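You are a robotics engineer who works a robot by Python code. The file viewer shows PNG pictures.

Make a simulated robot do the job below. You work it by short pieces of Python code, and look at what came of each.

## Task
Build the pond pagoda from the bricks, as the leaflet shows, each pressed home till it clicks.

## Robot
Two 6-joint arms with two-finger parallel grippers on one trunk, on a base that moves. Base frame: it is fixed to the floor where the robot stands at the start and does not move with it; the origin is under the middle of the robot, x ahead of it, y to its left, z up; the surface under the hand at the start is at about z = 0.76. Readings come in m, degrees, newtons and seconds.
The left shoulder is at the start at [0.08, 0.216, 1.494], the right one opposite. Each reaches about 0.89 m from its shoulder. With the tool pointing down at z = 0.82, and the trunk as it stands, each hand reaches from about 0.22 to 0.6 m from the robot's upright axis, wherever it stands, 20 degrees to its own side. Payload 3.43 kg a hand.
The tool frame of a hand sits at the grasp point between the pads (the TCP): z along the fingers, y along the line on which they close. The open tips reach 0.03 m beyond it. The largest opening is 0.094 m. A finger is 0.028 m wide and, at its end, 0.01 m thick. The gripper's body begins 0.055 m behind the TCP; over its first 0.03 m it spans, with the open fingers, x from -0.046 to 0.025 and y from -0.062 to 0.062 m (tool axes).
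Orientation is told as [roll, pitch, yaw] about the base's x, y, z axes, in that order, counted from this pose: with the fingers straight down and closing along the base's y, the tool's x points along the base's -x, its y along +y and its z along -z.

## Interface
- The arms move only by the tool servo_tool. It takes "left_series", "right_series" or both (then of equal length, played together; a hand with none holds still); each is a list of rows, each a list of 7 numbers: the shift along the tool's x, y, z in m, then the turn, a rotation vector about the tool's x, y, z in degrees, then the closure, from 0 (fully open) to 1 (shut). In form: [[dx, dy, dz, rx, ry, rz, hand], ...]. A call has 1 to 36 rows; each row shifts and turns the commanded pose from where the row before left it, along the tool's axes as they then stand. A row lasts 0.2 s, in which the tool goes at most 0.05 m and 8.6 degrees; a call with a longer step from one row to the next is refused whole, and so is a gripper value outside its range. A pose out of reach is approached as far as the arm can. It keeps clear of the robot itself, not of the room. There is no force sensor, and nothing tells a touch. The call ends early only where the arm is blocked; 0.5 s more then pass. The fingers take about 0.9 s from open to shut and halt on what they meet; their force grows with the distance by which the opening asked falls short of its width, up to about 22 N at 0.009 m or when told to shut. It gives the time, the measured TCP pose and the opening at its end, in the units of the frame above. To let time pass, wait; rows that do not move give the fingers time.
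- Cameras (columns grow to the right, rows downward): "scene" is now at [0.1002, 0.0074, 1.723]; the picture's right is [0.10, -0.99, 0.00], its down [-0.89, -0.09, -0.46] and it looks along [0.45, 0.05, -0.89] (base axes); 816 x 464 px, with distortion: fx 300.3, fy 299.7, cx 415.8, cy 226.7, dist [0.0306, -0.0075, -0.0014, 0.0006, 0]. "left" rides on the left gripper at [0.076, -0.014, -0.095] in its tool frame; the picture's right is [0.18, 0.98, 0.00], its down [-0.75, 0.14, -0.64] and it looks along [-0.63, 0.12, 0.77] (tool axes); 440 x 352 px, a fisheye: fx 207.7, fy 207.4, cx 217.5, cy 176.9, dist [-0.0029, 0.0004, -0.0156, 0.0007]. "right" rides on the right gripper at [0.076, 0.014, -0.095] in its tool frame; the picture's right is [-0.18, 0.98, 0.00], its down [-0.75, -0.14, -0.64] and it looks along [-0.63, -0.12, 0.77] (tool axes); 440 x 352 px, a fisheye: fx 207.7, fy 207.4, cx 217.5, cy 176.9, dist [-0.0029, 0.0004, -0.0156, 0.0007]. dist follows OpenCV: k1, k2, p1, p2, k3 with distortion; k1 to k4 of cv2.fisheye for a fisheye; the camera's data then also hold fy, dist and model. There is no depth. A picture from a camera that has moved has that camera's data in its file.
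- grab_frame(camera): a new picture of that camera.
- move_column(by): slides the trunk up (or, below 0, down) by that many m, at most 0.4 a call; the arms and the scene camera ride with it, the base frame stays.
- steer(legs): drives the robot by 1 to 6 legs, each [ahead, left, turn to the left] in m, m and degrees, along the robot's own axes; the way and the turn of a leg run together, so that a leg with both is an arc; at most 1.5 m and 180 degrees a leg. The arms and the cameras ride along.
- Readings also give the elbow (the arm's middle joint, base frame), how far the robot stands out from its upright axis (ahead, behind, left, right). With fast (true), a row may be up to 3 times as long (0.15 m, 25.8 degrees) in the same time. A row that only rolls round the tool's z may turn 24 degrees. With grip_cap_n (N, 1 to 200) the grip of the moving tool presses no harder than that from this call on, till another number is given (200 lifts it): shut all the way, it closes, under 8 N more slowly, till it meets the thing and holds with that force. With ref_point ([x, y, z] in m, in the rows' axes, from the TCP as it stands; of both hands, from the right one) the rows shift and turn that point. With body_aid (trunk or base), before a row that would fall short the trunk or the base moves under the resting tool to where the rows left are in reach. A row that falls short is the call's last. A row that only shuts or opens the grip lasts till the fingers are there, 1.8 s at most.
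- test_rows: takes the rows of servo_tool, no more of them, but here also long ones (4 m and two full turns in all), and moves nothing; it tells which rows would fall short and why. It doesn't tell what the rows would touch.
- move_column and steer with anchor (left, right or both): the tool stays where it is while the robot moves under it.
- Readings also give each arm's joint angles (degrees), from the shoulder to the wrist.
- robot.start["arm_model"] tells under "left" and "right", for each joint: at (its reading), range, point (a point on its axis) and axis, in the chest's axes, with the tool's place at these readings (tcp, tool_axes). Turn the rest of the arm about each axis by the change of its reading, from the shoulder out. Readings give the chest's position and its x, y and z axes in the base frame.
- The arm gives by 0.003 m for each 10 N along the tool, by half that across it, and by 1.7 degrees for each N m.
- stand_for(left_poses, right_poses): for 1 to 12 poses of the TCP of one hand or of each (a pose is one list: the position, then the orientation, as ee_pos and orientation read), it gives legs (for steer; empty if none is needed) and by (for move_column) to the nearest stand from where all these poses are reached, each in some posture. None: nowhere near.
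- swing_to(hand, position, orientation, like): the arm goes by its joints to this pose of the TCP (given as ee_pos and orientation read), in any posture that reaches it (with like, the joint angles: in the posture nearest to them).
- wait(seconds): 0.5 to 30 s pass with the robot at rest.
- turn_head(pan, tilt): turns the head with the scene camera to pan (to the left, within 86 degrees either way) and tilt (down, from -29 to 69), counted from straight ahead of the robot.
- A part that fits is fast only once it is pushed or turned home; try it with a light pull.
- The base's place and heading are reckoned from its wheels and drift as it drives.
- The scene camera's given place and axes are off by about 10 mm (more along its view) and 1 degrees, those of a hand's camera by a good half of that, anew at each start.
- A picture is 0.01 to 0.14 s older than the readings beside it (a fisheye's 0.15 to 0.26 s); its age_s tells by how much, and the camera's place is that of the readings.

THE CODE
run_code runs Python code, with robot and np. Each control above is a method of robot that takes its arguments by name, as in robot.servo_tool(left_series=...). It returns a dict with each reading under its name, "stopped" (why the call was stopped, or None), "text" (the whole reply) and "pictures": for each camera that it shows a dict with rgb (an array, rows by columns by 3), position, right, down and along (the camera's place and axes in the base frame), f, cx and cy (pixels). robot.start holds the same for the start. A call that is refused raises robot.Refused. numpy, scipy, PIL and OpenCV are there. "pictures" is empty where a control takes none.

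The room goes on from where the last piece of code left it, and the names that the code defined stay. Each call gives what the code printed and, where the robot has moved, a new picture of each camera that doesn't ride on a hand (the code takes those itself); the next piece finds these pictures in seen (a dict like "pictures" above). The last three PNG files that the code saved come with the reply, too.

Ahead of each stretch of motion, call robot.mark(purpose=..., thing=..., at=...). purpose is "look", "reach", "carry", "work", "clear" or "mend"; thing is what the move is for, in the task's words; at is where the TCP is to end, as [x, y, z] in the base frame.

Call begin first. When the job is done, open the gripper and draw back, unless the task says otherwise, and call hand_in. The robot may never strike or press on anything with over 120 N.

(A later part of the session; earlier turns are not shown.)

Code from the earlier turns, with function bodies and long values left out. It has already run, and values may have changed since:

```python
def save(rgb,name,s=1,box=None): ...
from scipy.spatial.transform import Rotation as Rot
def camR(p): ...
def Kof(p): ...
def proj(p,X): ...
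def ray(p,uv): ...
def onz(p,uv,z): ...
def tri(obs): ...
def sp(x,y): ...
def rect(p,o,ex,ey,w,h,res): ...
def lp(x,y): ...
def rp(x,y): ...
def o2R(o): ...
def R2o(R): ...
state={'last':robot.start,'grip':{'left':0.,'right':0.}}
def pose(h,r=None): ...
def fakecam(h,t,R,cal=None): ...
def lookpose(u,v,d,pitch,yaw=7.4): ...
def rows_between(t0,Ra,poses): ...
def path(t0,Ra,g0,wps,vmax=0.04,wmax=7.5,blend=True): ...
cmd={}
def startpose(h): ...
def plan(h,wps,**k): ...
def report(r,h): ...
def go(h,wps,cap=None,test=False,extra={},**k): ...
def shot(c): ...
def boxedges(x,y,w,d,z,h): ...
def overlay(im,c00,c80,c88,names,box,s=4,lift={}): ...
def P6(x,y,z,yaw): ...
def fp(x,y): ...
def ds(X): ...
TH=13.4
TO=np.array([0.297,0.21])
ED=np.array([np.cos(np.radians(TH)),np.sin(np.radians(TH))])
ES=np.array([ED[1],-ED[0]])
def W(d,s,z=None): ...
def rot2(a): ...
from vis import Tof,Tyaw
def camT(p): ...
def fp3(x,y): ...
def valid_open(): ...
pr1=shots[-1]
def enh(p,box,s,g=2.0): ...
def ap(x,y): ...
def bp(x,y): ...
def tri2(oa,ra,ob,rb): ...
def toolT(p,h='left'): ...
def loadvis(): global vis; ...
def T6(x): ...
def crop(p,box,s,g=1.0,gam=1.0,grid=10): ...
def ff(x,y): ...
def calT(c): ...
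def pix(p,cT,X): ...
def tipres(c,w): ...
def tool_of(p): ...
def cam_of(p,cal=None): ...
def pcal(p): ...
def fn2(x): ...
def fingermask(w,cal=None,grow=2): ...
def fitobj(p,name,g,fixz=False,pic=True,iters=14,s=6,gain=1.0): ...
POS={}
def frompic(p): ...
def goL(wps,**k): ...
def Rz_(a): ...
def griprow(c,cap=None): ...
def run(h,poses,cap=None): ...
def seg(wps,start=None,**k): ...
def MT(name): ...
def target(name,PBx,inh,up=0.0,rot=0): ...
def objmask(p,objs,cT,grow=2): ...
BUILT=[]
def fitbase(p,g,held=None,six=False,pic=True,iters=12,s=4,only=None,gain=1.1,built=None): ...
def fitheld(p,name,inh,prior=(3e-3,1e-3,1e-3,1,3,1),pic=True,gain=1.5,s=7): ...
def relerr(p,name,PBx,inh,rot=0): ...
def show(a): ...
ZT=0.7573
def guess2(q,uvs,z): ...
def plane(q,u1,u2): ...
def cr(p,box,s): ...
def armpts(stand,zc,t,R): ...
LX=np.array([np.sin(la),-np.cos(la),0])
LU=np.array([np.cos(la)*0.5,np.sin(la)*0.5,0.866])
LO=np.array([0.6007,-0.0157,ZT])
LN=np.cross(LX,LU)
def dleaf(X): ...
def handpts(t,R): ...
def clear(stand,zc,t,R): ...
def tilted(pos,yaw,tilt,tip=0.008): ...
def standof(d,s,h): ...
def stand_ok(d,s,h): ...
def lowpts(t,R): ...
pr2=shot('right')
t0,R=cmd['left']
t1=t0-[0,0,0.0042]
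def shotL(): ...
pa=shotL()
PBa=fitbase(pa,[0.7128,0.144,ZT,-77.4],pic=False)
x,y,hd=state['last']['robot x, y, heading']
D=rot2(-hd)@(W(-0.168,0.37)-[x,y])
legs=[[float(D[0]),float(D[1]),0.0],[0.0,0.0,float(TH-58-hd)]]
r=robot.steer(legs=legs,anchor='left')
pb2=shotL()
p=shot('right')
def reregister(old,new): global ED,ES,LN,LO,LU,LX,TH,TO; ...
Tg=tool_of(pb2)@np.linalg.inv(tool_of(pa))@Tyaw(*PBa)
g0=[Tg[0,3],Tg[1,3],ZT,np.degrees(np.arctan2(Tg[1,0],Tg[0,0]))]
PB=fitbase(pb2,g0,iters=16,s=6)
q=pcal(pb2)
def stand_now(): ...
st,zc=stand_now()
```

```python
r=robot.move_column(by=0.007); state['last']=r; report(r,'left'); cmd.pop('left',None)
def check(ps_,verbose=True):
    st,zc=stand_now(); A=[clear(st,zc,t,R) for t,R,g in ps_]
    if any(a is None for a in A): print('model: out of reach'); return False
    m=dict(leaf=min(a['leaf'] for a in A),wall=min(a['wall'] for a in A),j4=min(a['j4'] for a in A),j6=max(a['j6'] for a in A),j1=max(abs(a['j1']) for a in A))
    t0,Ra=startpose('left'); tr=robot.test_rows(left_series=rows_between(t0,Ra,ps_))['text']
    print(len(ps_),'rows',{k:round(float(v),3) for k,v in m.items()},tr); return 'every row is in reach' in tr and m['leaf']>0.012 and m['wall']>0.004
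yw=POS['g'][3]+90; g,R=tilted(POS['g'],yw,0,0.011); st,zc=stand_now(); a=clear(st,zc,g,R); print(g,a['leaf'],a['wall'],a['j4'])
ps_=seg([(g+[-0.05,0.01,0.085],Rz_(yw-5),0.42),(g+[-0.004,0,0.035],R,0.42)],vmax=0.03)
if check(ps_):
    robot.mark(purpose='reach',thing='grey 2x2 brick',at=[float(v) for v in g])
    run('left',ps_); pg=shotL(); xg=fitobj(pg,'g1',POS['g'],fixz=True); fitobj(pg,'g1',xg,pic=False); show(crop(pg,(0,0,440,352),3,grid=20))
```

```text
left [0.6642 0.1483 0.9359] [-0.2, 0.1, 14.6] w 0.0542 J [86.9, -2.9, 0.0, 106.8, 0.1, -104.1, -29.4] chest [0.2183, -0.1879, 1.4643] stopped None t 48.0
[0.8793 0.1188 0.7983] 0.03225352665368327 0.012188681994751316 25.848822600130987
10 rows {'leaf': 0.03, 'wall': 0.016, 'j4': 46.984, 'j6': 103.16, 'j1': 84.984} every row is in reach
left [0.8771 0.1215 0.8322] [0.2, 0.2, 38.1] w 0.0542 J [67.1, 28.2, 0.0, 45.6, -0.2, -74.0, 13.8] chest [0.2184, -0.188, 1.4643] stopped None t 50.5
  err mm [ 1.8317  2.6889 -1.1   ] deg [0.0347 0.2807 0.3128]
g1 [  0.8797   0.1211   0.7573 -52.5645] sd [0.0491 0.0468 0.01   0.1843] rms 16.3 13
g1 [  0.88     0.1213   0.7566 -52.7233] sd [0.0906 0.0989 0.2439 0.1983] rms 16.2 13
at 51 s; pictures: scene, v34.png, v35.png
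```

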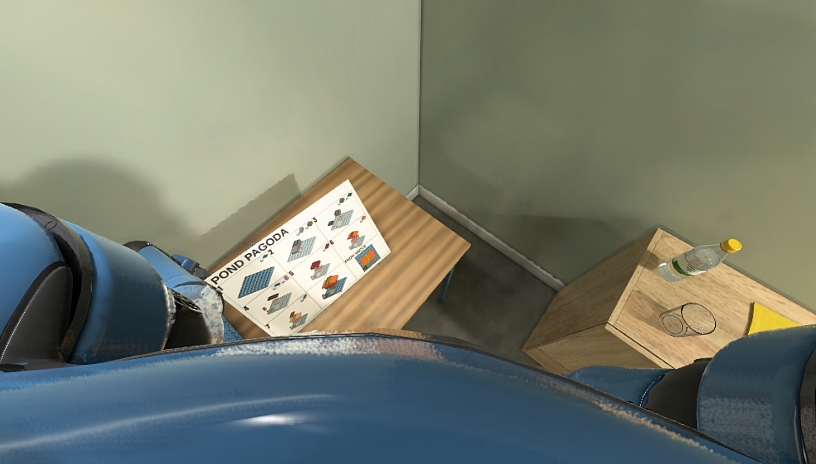

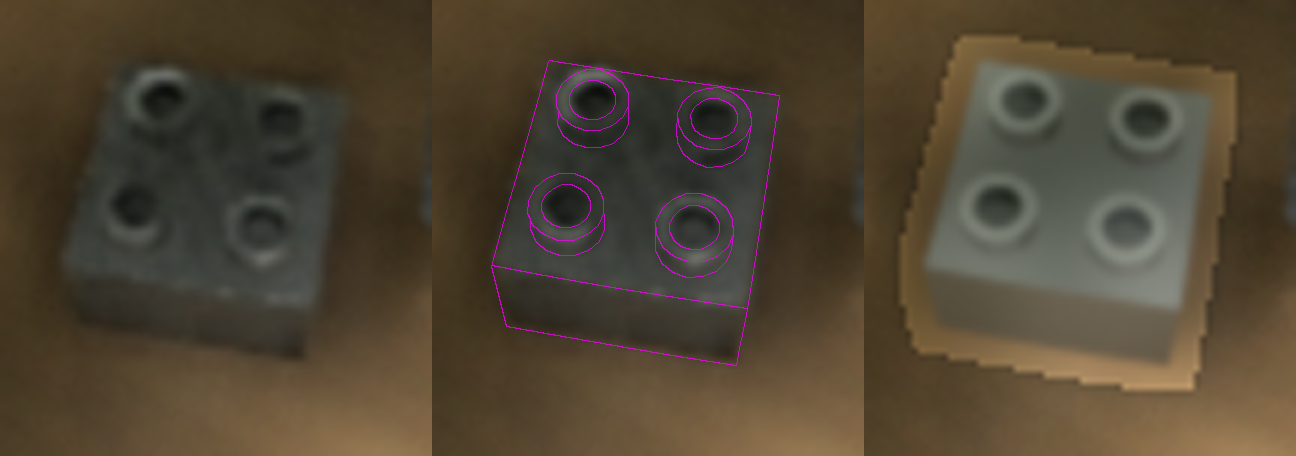

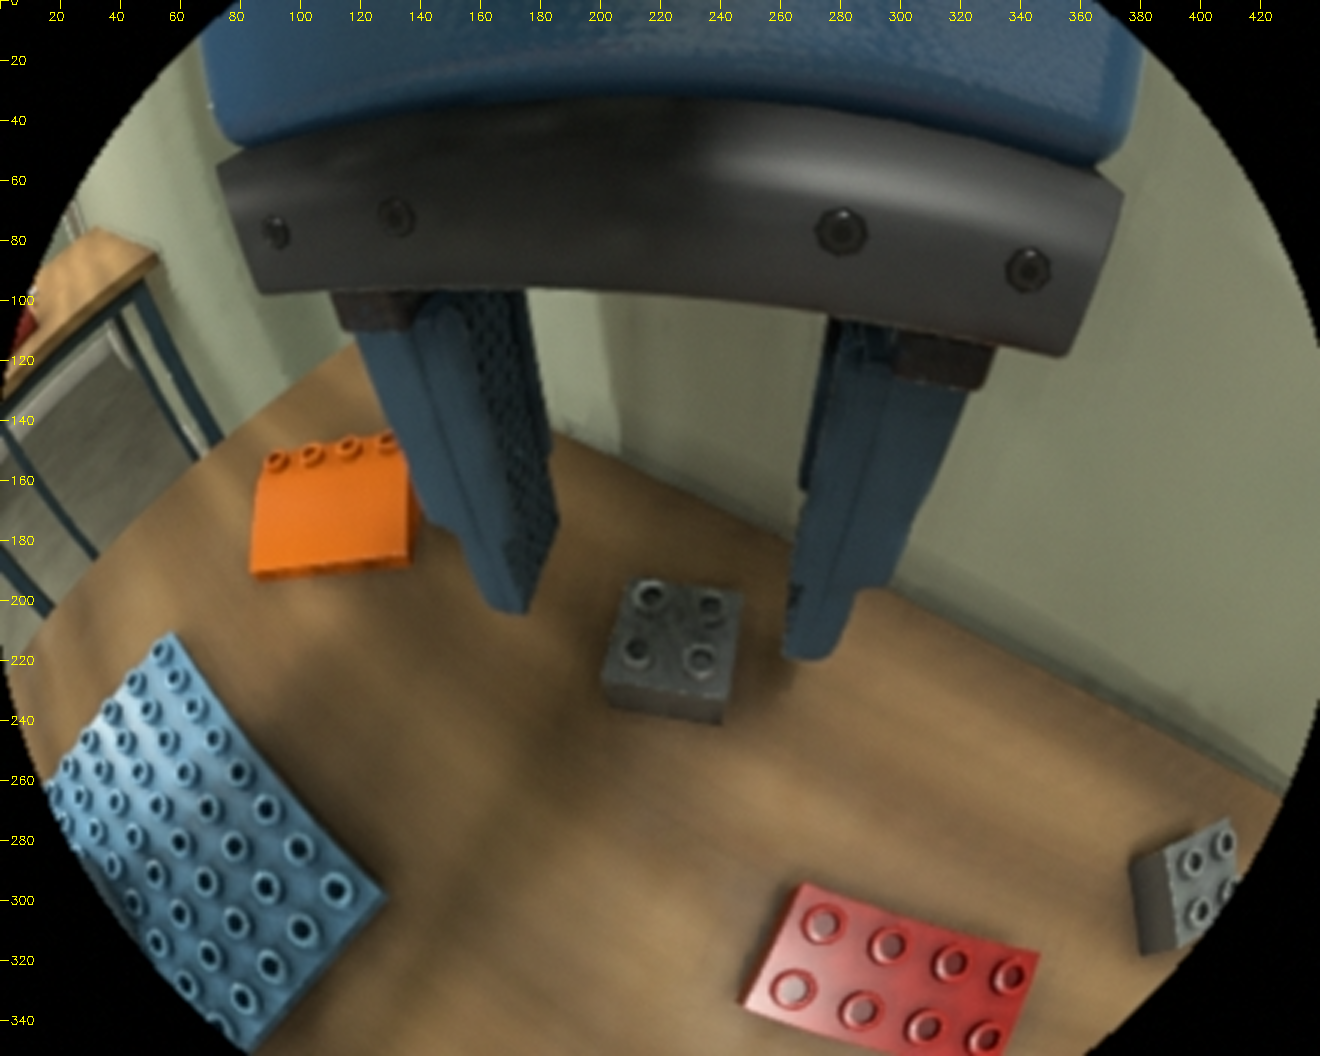

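```python
POS['gh']=fitobj(pg,'g1',POS['gh'],fixz=True,pic=False); POS['red2']=fitobj(pg,'redL',POS['red2'],fixz=True,pic=False); POS['or1']=fitobj(pg,'orL',POS['or1'],fixz=True,pic=False)
def grasp(p,name,x,yw,tip,tilt=0,off=0.0,copen=None,vmax=0.012,cap=None):
    frompic(p); pos=np.array(x[:2])+rot2(yw)@[off,0]; g,R=tilted(pos,yw,tilt,tip); c=copen if copen is not None else state['grip']['left']
    ps_=seg([(g+[0,0,0.008],R,c),(g,R,c)],vmax=vmax)+[(g,R,c)]
    if not check(ps_): return None
    run('left',ps_+[(g,R,1.0)],cap=cap); pp=shot('left'); print('tool',tool_of(pp)[:3,3],'aim',g)
    xx=fitobj(pp,name,x,fixz=True,gain=1.5); inh=np.linalg.inv(tool_of(pp))@Tyaw(*xx); print('in hand mm',inh[:3,3]*1e3); return pp,inh
xg[2]=ZT; out=grasp(pg,'g1',xg,xg[3]+90,0.011)
if out: pg2,INH=out
```

```text
g1 [  0.928   -0.0443   0.7573 -39.5302] sd [0.0747 0.0646 0.01   0.3628] rms 20.8 13
redL [ 0.8561  0.0175  0.7573 21.9239] sd [0.047  0.0429 0.01   0.1271] rms 70.8 13
orL [  0.8269   0.2481   0.7573 -34.0498] sd [0.0586 0.0609 0.01   0.1432] rms 33.3 13
5 rows {'leaf': 0.03, 'wall': 0.011, 'j4': 24.804, 'j6': 72.104, 'j1': 67.059} every row is in reach
left [0.8782 0.1216 0.7996] [-0.3, 0.0, 37.5] w 0.0306 J [67.2, 34.9, 0.0, 26.6, 0.3, -61.4, 13.0] chest [0.2183, -0.1881, 1.4643] stopped None t 53.1
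  err mm [-1.4864  0.5102  1.3   ] deg [-0.2381 -0.1825  0.0645]
tool [0.8783 0.1209 0.7995] aim [0.8797 0.1211 0.7983]
g1 [  0.8786   0.1215   0.7573 -52.6039] sd [0.0519 0.0522 0.01   0.1954] rms 23.9 13
in hand mm [-0.569   0.5555 42.1575]
at 53 s; pictures: scene, v36.png
```

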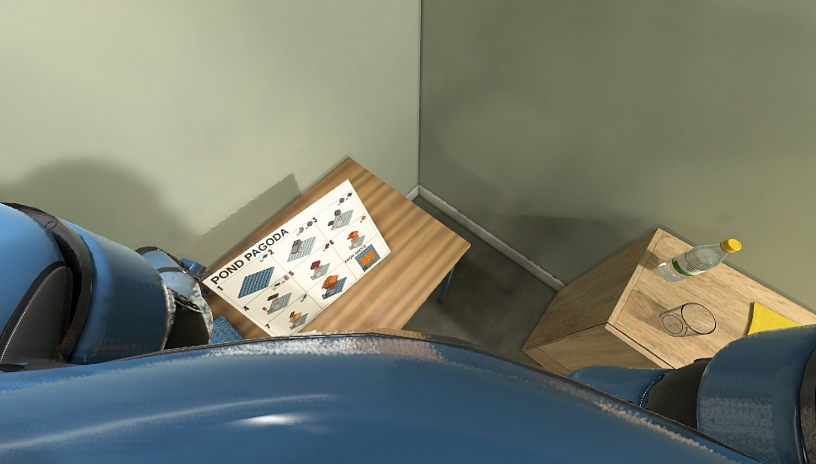

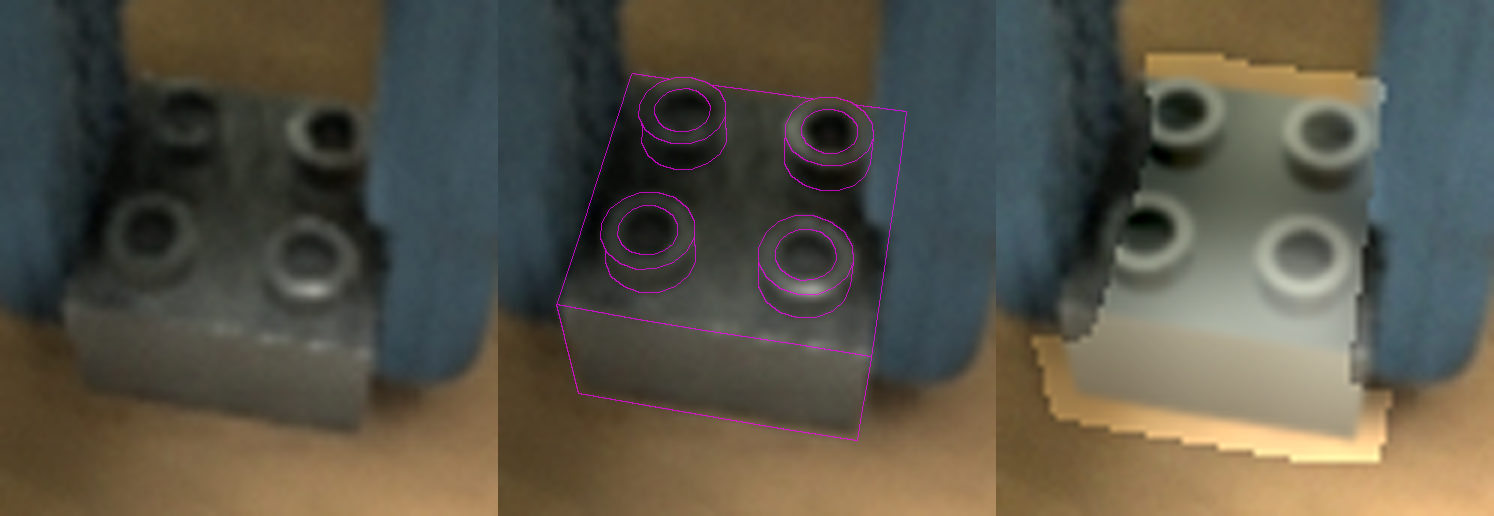

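```python
def snapinh(inh,y=0.0003):
    """pads align the brick: keep only its pitch about the closing axis"""
    R=inh[:3,:3].copy(); k=np.argmax(np.abs(R[1])); e=np.array([0,np.sign(R[1,k]),0]); c=np.cross(R[:,k],e)
    R=Rot.from_rotvec(c/max(np.linalg.norm(c),1e-12)*np.arcsin(np.linalg.norm(c))).as_matrix()@R
    return Tof([inh[0,3],y if y is not None else inh[1,3],inh[2,3]],R)
INH=snapinh(INH,0.0004); print(INH)
def tgt(name,PBx,inh,off=(0,0,0),rot=0):
    M=MT(name); M=Tof(off)@M; T=Tyaw(*PBx)@M@Tyaw(0,0,0,rot)@np.linalg.inv(inh); return T[:3,3],T[:3,:3]
def relerr(p,name,PBx,inh,rot=0):
    A=np.linalg.inv(Tyaw(*PBx))@tool_of(p)@inh; Bm=MT(name)@Tyaw(0,0,0,rot); e=A[:3,3]-Bm[:3,3]; rv=Rot.from_matrix(A[:3,:3]@Bm[:3,:3].T).as_rotvec(degrees=True)
    print('  offset from seat mm',(e*1e3).round(2),'deg',rv.round(2)); return e,rv
t,R=tgt('g1',PB,INH,(0,0.005,0.014)); print(t,R2o(R))
frompic(pg2); t0,Ra=cmd['left']
ps_=seg([(t0+[-0.004,0,0.03],Ra,1),(t0+[-0.06,0.02,0.06],Rz_(30),1),(t+[0.012,0.002,0.028],R,1),(t,R,1)],vmax=0.03)
if check(ps_):
    robot.mark(purpose='carry',thing='grey 2x2 brick',at=[float(v) for v in tgt('g1',PB,INH)[0]])
    run('left',ps_); p1=shotL(); PB=fitbase(p1,PB,('g1',INH),s=5); relerr(p1,'g1',PB,INH); h=fitheld(p1,'g1',INH,prior=(2e-3,1e-3,3e-4,0.01,0.01,1))
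```

```text
[[ 0.     -1.     -0.0001 -0.0006]
 [-1.      0.      0.      0.0004]
 [ 0.      0.0001 -1.      0.0422]
 [ 0.      0.      0.      1.    ]]
[0.7044 0.1616 0.8195] [ 0.     -0.0041 14.7797]
9 rows {'leaf': 0.029, 'wall': 0.015, 'j4': 38.627, 'j6': 86.884, 'j1': 83.949} every row is in reach
left [0.7052 0.1618 0.8203] [0.2, 0.0, 14.6] w 0.0306 J [83.7, 4.3, 0.0, 77.7, -0.3, -81.8, -26.2] chest [0.2186, -0.188, 1.4643] stopped None t 55.4
  err mm [0.8126 0.2075 0.7625] deg [ 0.1924  0.0547 -0.1797]
base [  0.6998   0.1617   0.757  -75.1268] sd [0.0188 0.0139 0.0339 0.0155] rms 45.1 4
  offset from seat mm [ 0.86  5.17 13.65] deg [ 0.02  0.25 -0.3 ]
held g1 d [-0.5157 -0.0112  0.4282  0.0002  0.0003 -0.1415] sd [0.1178 0.0754 0.1835 0.01   0.01   0.2079] pos [-1.0847  0.3888 42.5857] rms 23.6 11
at 56 s; pictures: scene, v37.png, v38.png
```

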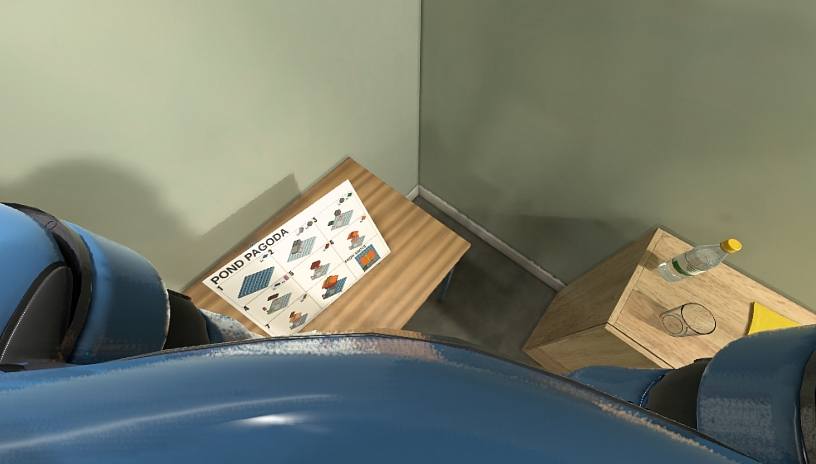

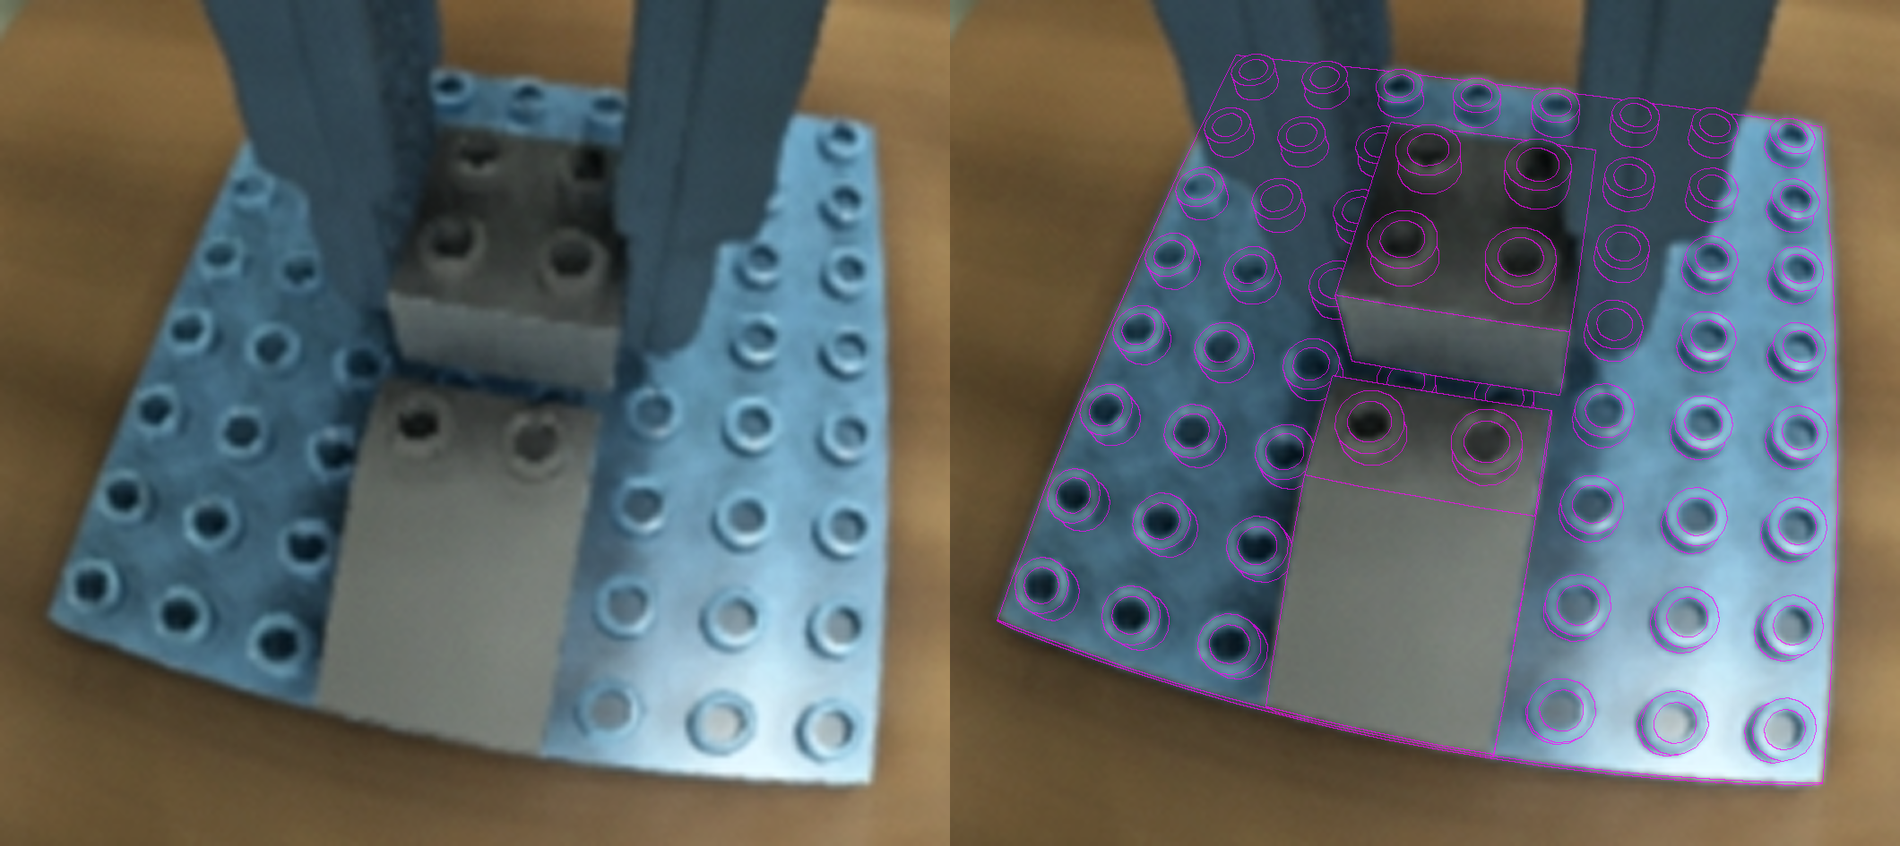

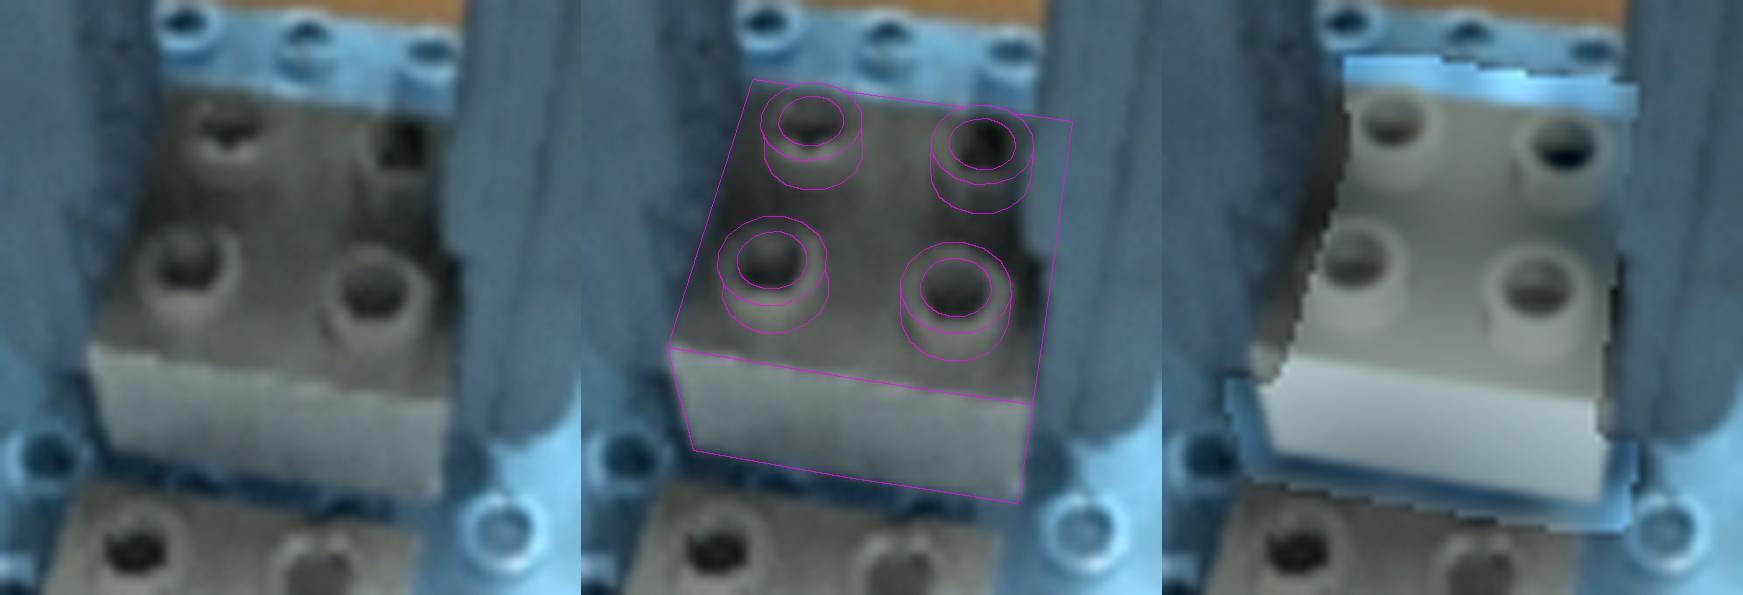

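```python
INH[0,3]=-0.0007
def approach(p,name,off,rot=0,vmax=0.005):
    global PB
    frompic(p); t,R=tgt(name,PB,INH,off,rot); run('left',seg([(t,R,1)],vmax=vmax))
    p2=shotL(); PB=fitbase(p2,PB,(name,INH),pic=False); e,rv=relerr(p2,name,PB,INH,rot); return p2,e,rv
def press(p,name,over,rot=0,k=0.7,pic=True):
    global PB
    frompic(p); t0,R=cmd['left']; t,_=tgt(name,PB,INH,(0,0,0),rot); tm=t0+(t-t0)*[k,k,0]
    robot.mark(purpose='work',thing=THING[name],at=[float(v) for v in t])
    zs=[0.0035,0.0015]+list(-np.linspace(0.001,over,int(np.ceil(over/0.003))+1))+[-over]
    run('left',[(np.r_[tm[:2],t[2]+z],R,1) for z in zs])
    p2=shot('left'); PB=fitbase(p2,PB,(name,INH),pic=pic,s=5); e,rv=relerr(p2,name,PB,INH,rot); return p2,e,rv
THING={'g1':'grey 2x2 brick','g2':'second grey 2x2 brick','green':'green 2x2 plate','brown':'brown 2x4 plate','pink':'pink round brick','redL':'first red 2x4 brick','redR':'second red 2x4 brick','orL':'orange roof slope','orR':'orange roof slope','yel':'yellow 2x4 plate'}
p2,e,rv=approach(p1,'g1',(0,0.0004,0.0055))
if np.abs(e[:2]).max()<0.0009:
    p3,e,rv=press(p2,'g1',0.009); h=fitheld(p3,'g1',INH,prior=(1e-3,1e-3,1e-3,0.01,2,1),pic=False)
```

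```text
left [0.6994 0.1619 0.812 ] [0.2, 0.0, 14.6] w 0.0306 J [84.2, 3.9, 0.0, 76.8, -0.2, -80.4, -26.7] chest [0.2184, -0.1879, 1.4643] stopped None t 56.7
  err mm [-0.2517  0.6403  0.9827] deg [ 0.1924  0.0548 -0.2732]
base [  0.6997   0.1621   0.7567 -75.2101] sd [0.0177 0.0132 0.0289 0.014 ] rms 43.1 3
  offset from seat mm [0.13 0.13 6.23] deg [-0.03  0.3  -0.28]
left [0.6995 0.1618 0.8055] [0.1, -0.4, 14.9] w 0.0306 J [84.4, 4.5, 0.0, 74.3, 0.1, -78.6, -26.6] chest [0.2143, -0.188, 1.4645] stopped None t 59.0
  err mm [0.3387 0.3597 9.1959] deg [-0.087  -0.4595  0.3854]
base [  0.6998   0.1616   0.7568 -75.3049] sd [0.0164 0.0123 0.0262 0.0128] rms 43.1 4
  offset from seat mm [-0.12  0.24 -0.61] deg [0.39 0.07 0.14]
held g1 d [-1.141   0.1658  0.7389  0.0002 -1.0212  0.532 ] sd [0.1791 0.0878 0.2794 0.01   0.3808 0.3068] pos [-1.841   0.5658 42.8964] rms 29.2 11
at 59 s; pictures: scene, v39.png
```

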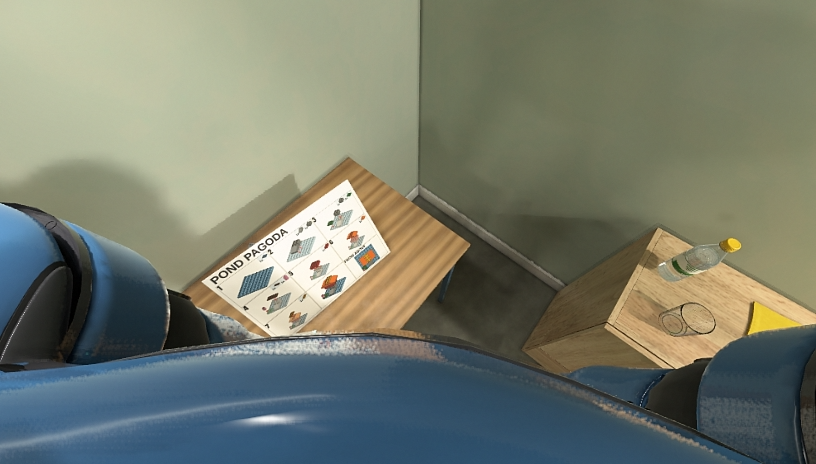

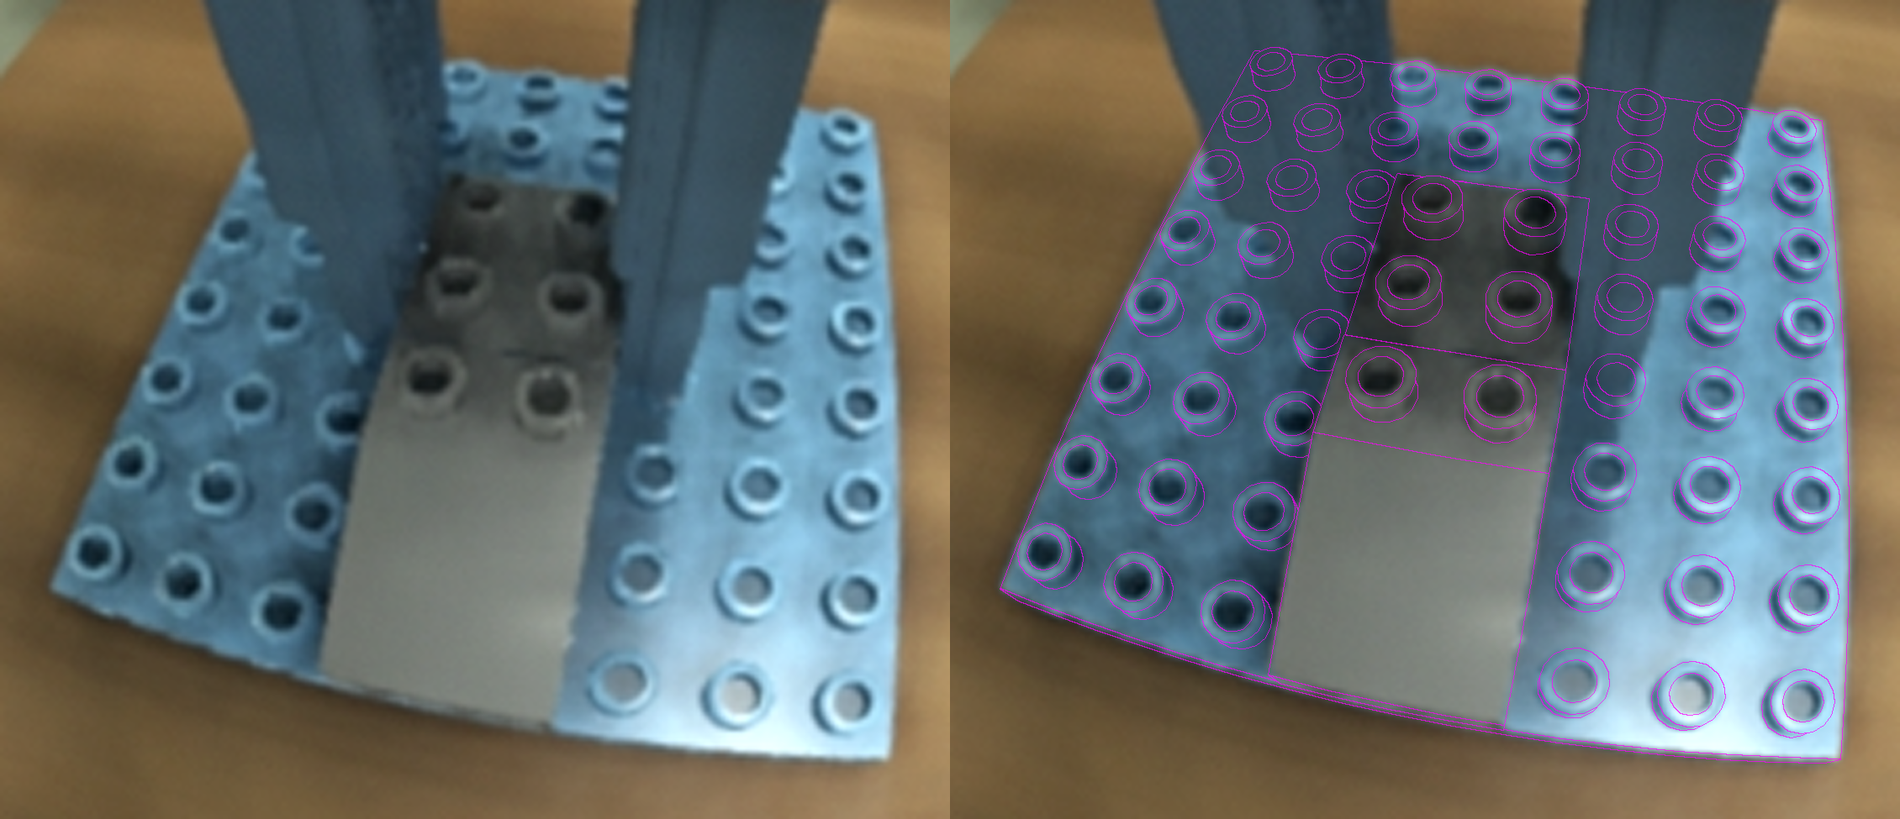

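```python
def release_rows(over,copen):
    t0,R=cmd['left']; t1=t0+[0,0,over-0.0008]
    return [(t0+[0,0,over*0.55],R,1),(t1,R,1),(t1,R,copen)]
BUILT.append('g1')
st,zc=stand_now()
for tl in (0,3,6):
    g,R=tilted(POS['gh'],POS['gh'][3],tl,0.011); a=clear(st,zc,g,R); print(tl,a and (a['leaf'],a['wall'],a['j4']))
g,R=tilted(POS['gh'],POS['gh'][3],3,0.011)
rel=release_rows(0.009,0.42); t1,R1,_=rel[-1]
ps_=seg([(t1+[0,0,0.04],R1,0.42),(W(0.47,0.22,0.885),Rz_(-8),0.42),(W(0.525,0.35,0.875),o2R([0,-3,-32]),0.42),(g+[-0.004,0,0.035],R,0.42)],start=rel[-1],vmax=0.03)
if check(ps_):
    robot.mark(purpose='clear',thing='grey 2x2 brick',at=[float(v) for v in t1]); run('left',rel)
    robot.mark(purpose='reach',thing='second grey 2x2 brick',at=[float(v) for v in g])
    run('left',ps_); pg=shotL(); xg=fitobj(pg,'g1',POS['gh'],fixz=True); fitobj(pg,'g1',xg,pic=False); show(crop(pg,(0,0,440,352),3,1.3,grid=20))
```

```text
0 None
3 (np.float64(0.027903782367639483), np.float64(0.008090941540923935), np.float64(23.133383210676783))
6 (np.float64(0.01366297409508526), np.float64(0.010693585220807211), np.float64(31.219418395361494))
14 rows {'leaf': 0.019, 'wall': 0.012, 'j4': 46.12, 'j6': 91.336, 'j1': 83.889} every row is in reach
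left [0.6991 0.1623 0.8027] [-0.2, 0.1, 14.8] w 0.0544 J [84.4, 4.3, 0.0, 74.7, 0.2, -79.1, -26.7] chest [0.2178, -0.1858, 1.4643] stopped None t 60.1
  err mm [-0.0613  0.8597 -1.8041] deg [-0.5041 -0.0516  0.2866]
left [ 0.9237 -0.0423  0.8358] [-0.1, -3.5, -39.1] w 0.0544 J [48.5, 26.8, 0.0, 48.3, 2.7, -72.7, -45.5] chest [0.2177, -0.1859, 1.4644] stopped None t 63.4
  err mm [0.9039 1.0446 1.8084] deg [-0.394  -0.3236  0.4245]
g1 [  0.9292  -0.047    0.7573 -39.9111] sd [0.0474 0.0463 0.01   0.1782] rms 10.8 13
g1 [  0.9296  -0.0472   0.7567 -40.0565] sd [0.1199 0.0833 0.2273 0.169 ] rms 10.9 13
at 64 s; pictures: scene, v40.png, v41.png
```

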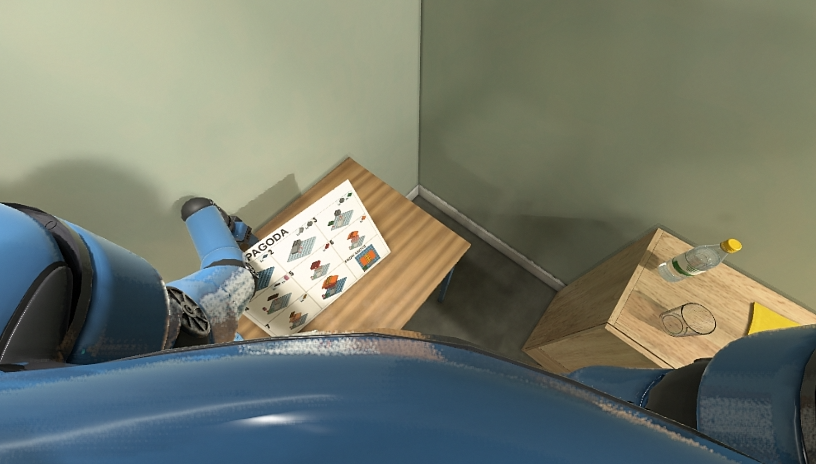

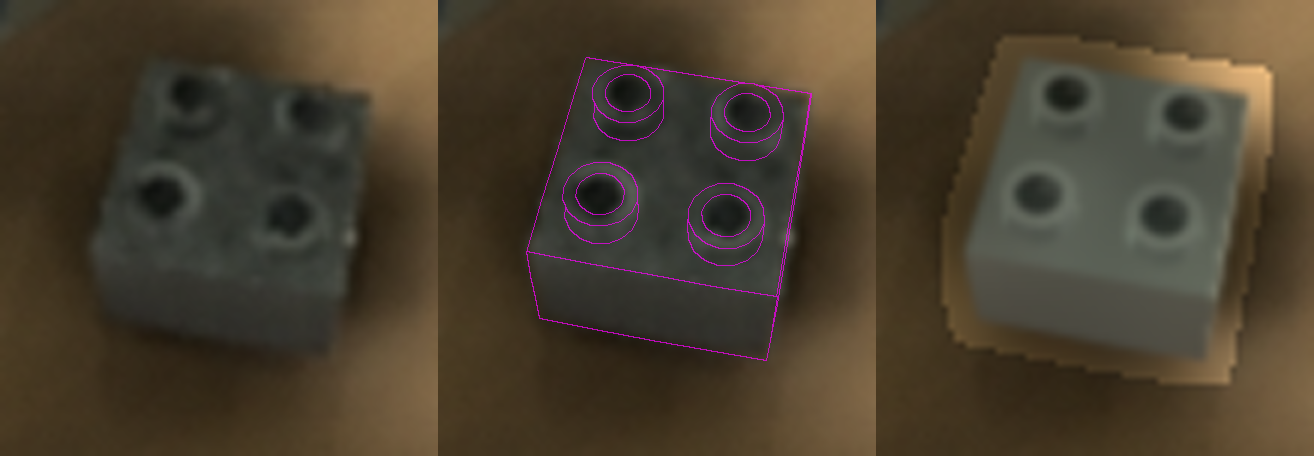

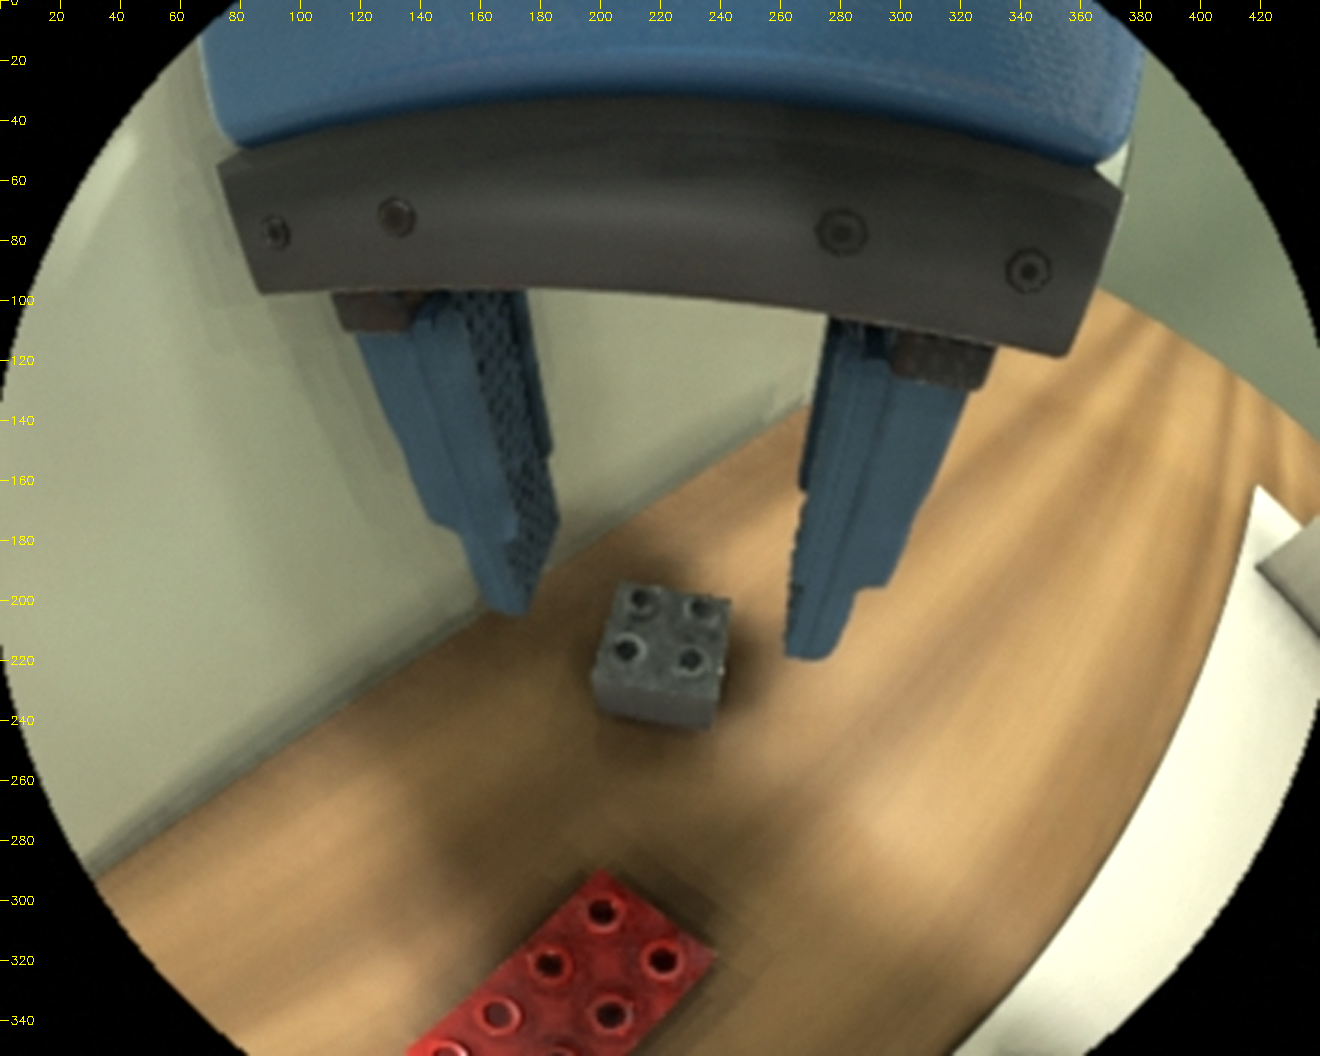

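```python
out=grasp(pg,'g1',xg,xg[3],0.011,tilt=3.6)
if out: pg2,INH=out; print(INH)
```

```text
6 rows {'leaf': 0.018, 'wall': 0.008, 'j4': 28.044, 'j6': 71.208, 'j1': 48.214} every row is in reach
left [ 0.9276 -0.046   0.8001] [-0.2, -3.5, -40.0] w 0.0306 J [48.3, 34.1, 0.0, 28.1, 3.0, -59.9, -46.8] chest [0.2177, -0.186, 1.4644] stopped None t 66.1
  err mm [-0.2039 -0.2223  0.9801] deg [-0.0888  0.2048 -0.1013]
tool [ 0.9278 -0.0453  0.8   ] aim [ 0.9278 -0.0458  0.7991]
g1 [  0.9303  -0.0468   0.7573 -40.3309] sd [0.0691 0.0721 0.01   0.2978] rms 16.5 13
in hand mm [-0.2673  0.5373 42.8261]
[[-0.9981 -0.0055 -0.0614 -0.0003]
 [-0.0054  1.     -0.0023  0.0005]
 [ 0.0614 -0.002  -0.9981  0.0428]
 [ 0.      0.      0.      1.    ]]
at 66 s; pictures: scene, v42.png
```

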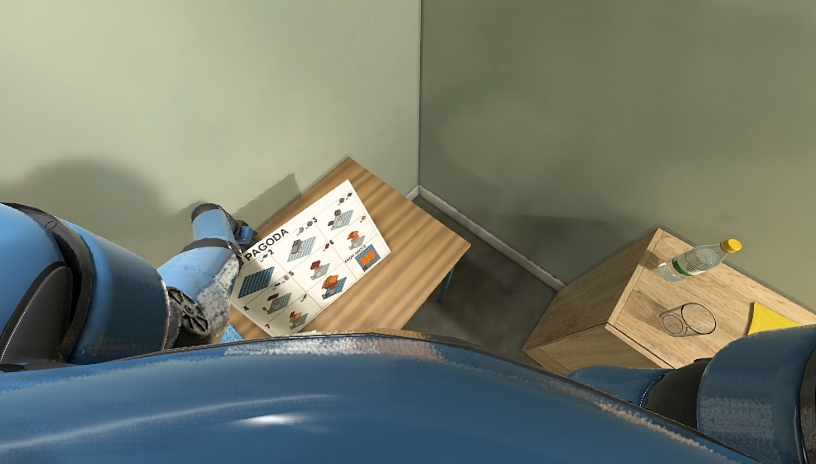

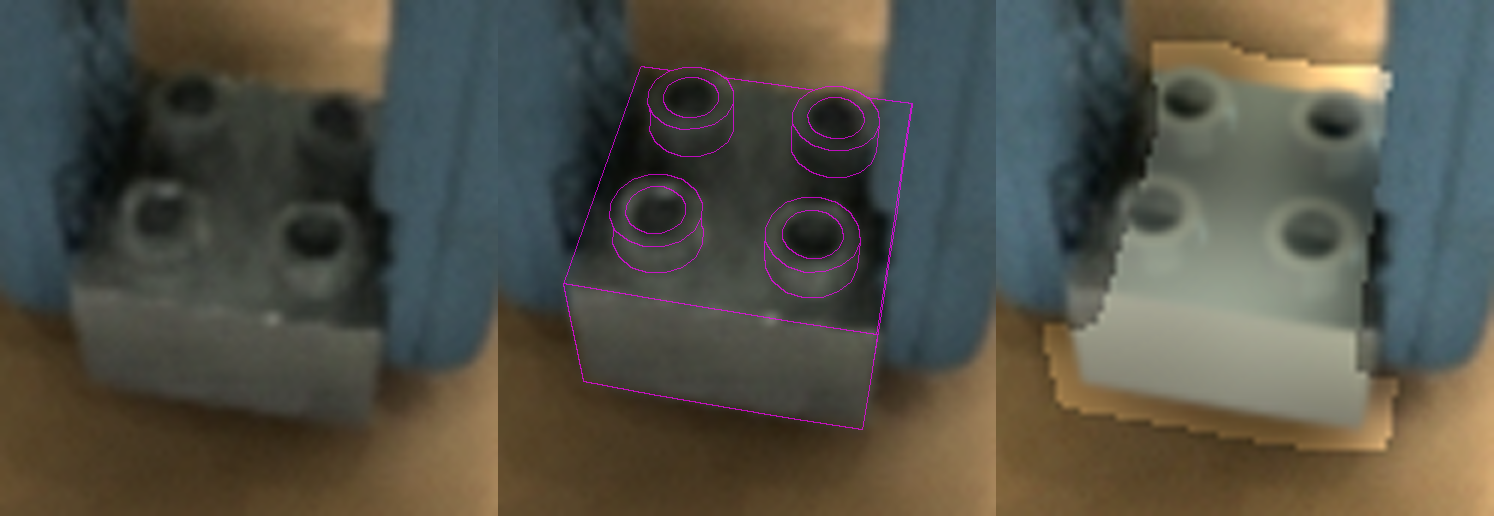

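```python
INH=snapinh(INH,0.0004); ROT=90
t,R=tgt('g2',PB,INH,(0,0.001,0.013),ROT); print(t,R2o(R))
frompic(pg2); t0,Ra=cmd['left']
ps_=seg([(t0+[-0.002,0,0.03],Ra,1),(W(0.525,0.35,0.878),o2R([0,-3.5,-30]),1),(W(0.47,0.225,0.885),o2R([0,-3.5,-5]),1),(t+[0.006,0.002,0.022],R,1),(t,R,1)],vmax=0.03)
if check(ps_):
    robot.mark(purpose='carry',thing=THING['g2'],at=[float(v) for v in tgt('g2',PB,INH,rot=ROT)[0]])
    run('left',ps_); p1=shotL(); PB=fitbase(p1,PB,('g2',INH),s=5); relerr(p1,'g2',PB,INH,ROT); h=fitheld(p1,'g2',INH,prior=(2e-3,1e-3,3e-4,0.01,0.01,1))
```

```text
[0.6981 0.1607 0.8381] [ 0.     -3.5187 14.6951]
14 rows {'leaf': 0.017, 'wall': 0.009, 'j4': 38.849, 'j6': 89.524, 'j1': 85.098} every row is in reach
left [0.6978 0.1615 0.8374] [0.1, -3.5, 14.9] w 0.0306 J [85.3, 1.1, 0.0, 84.6, 1.6, -82.5, -27.6] chest [0.2179, -0.186, 1.4644] stopped None t 69.4
  err mm [-0.2539  0.774  -0.6968] deg [0.0917 0.0436 0.211 ]
base [  0.6998   0.1612   0.7575 -75.2559] sd [0.0219 0.0161 0.0398 0.0176] rms 46.0 3
  offset from seat mm [-1.02  1.39 11.6 ] deg [0.04 0.05 0.14]
held g2 d [-0.286  -0.0998  0.3609  0.0001  0.0002 -0.0495] sd [0.112  0.0876 0.1803 0.01   0.01   0.2067] pos [-0.5534  0.3002 43.187 ] rms 24.0 11
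at 70 s; pictures: scene, v43.png, v44.png
```

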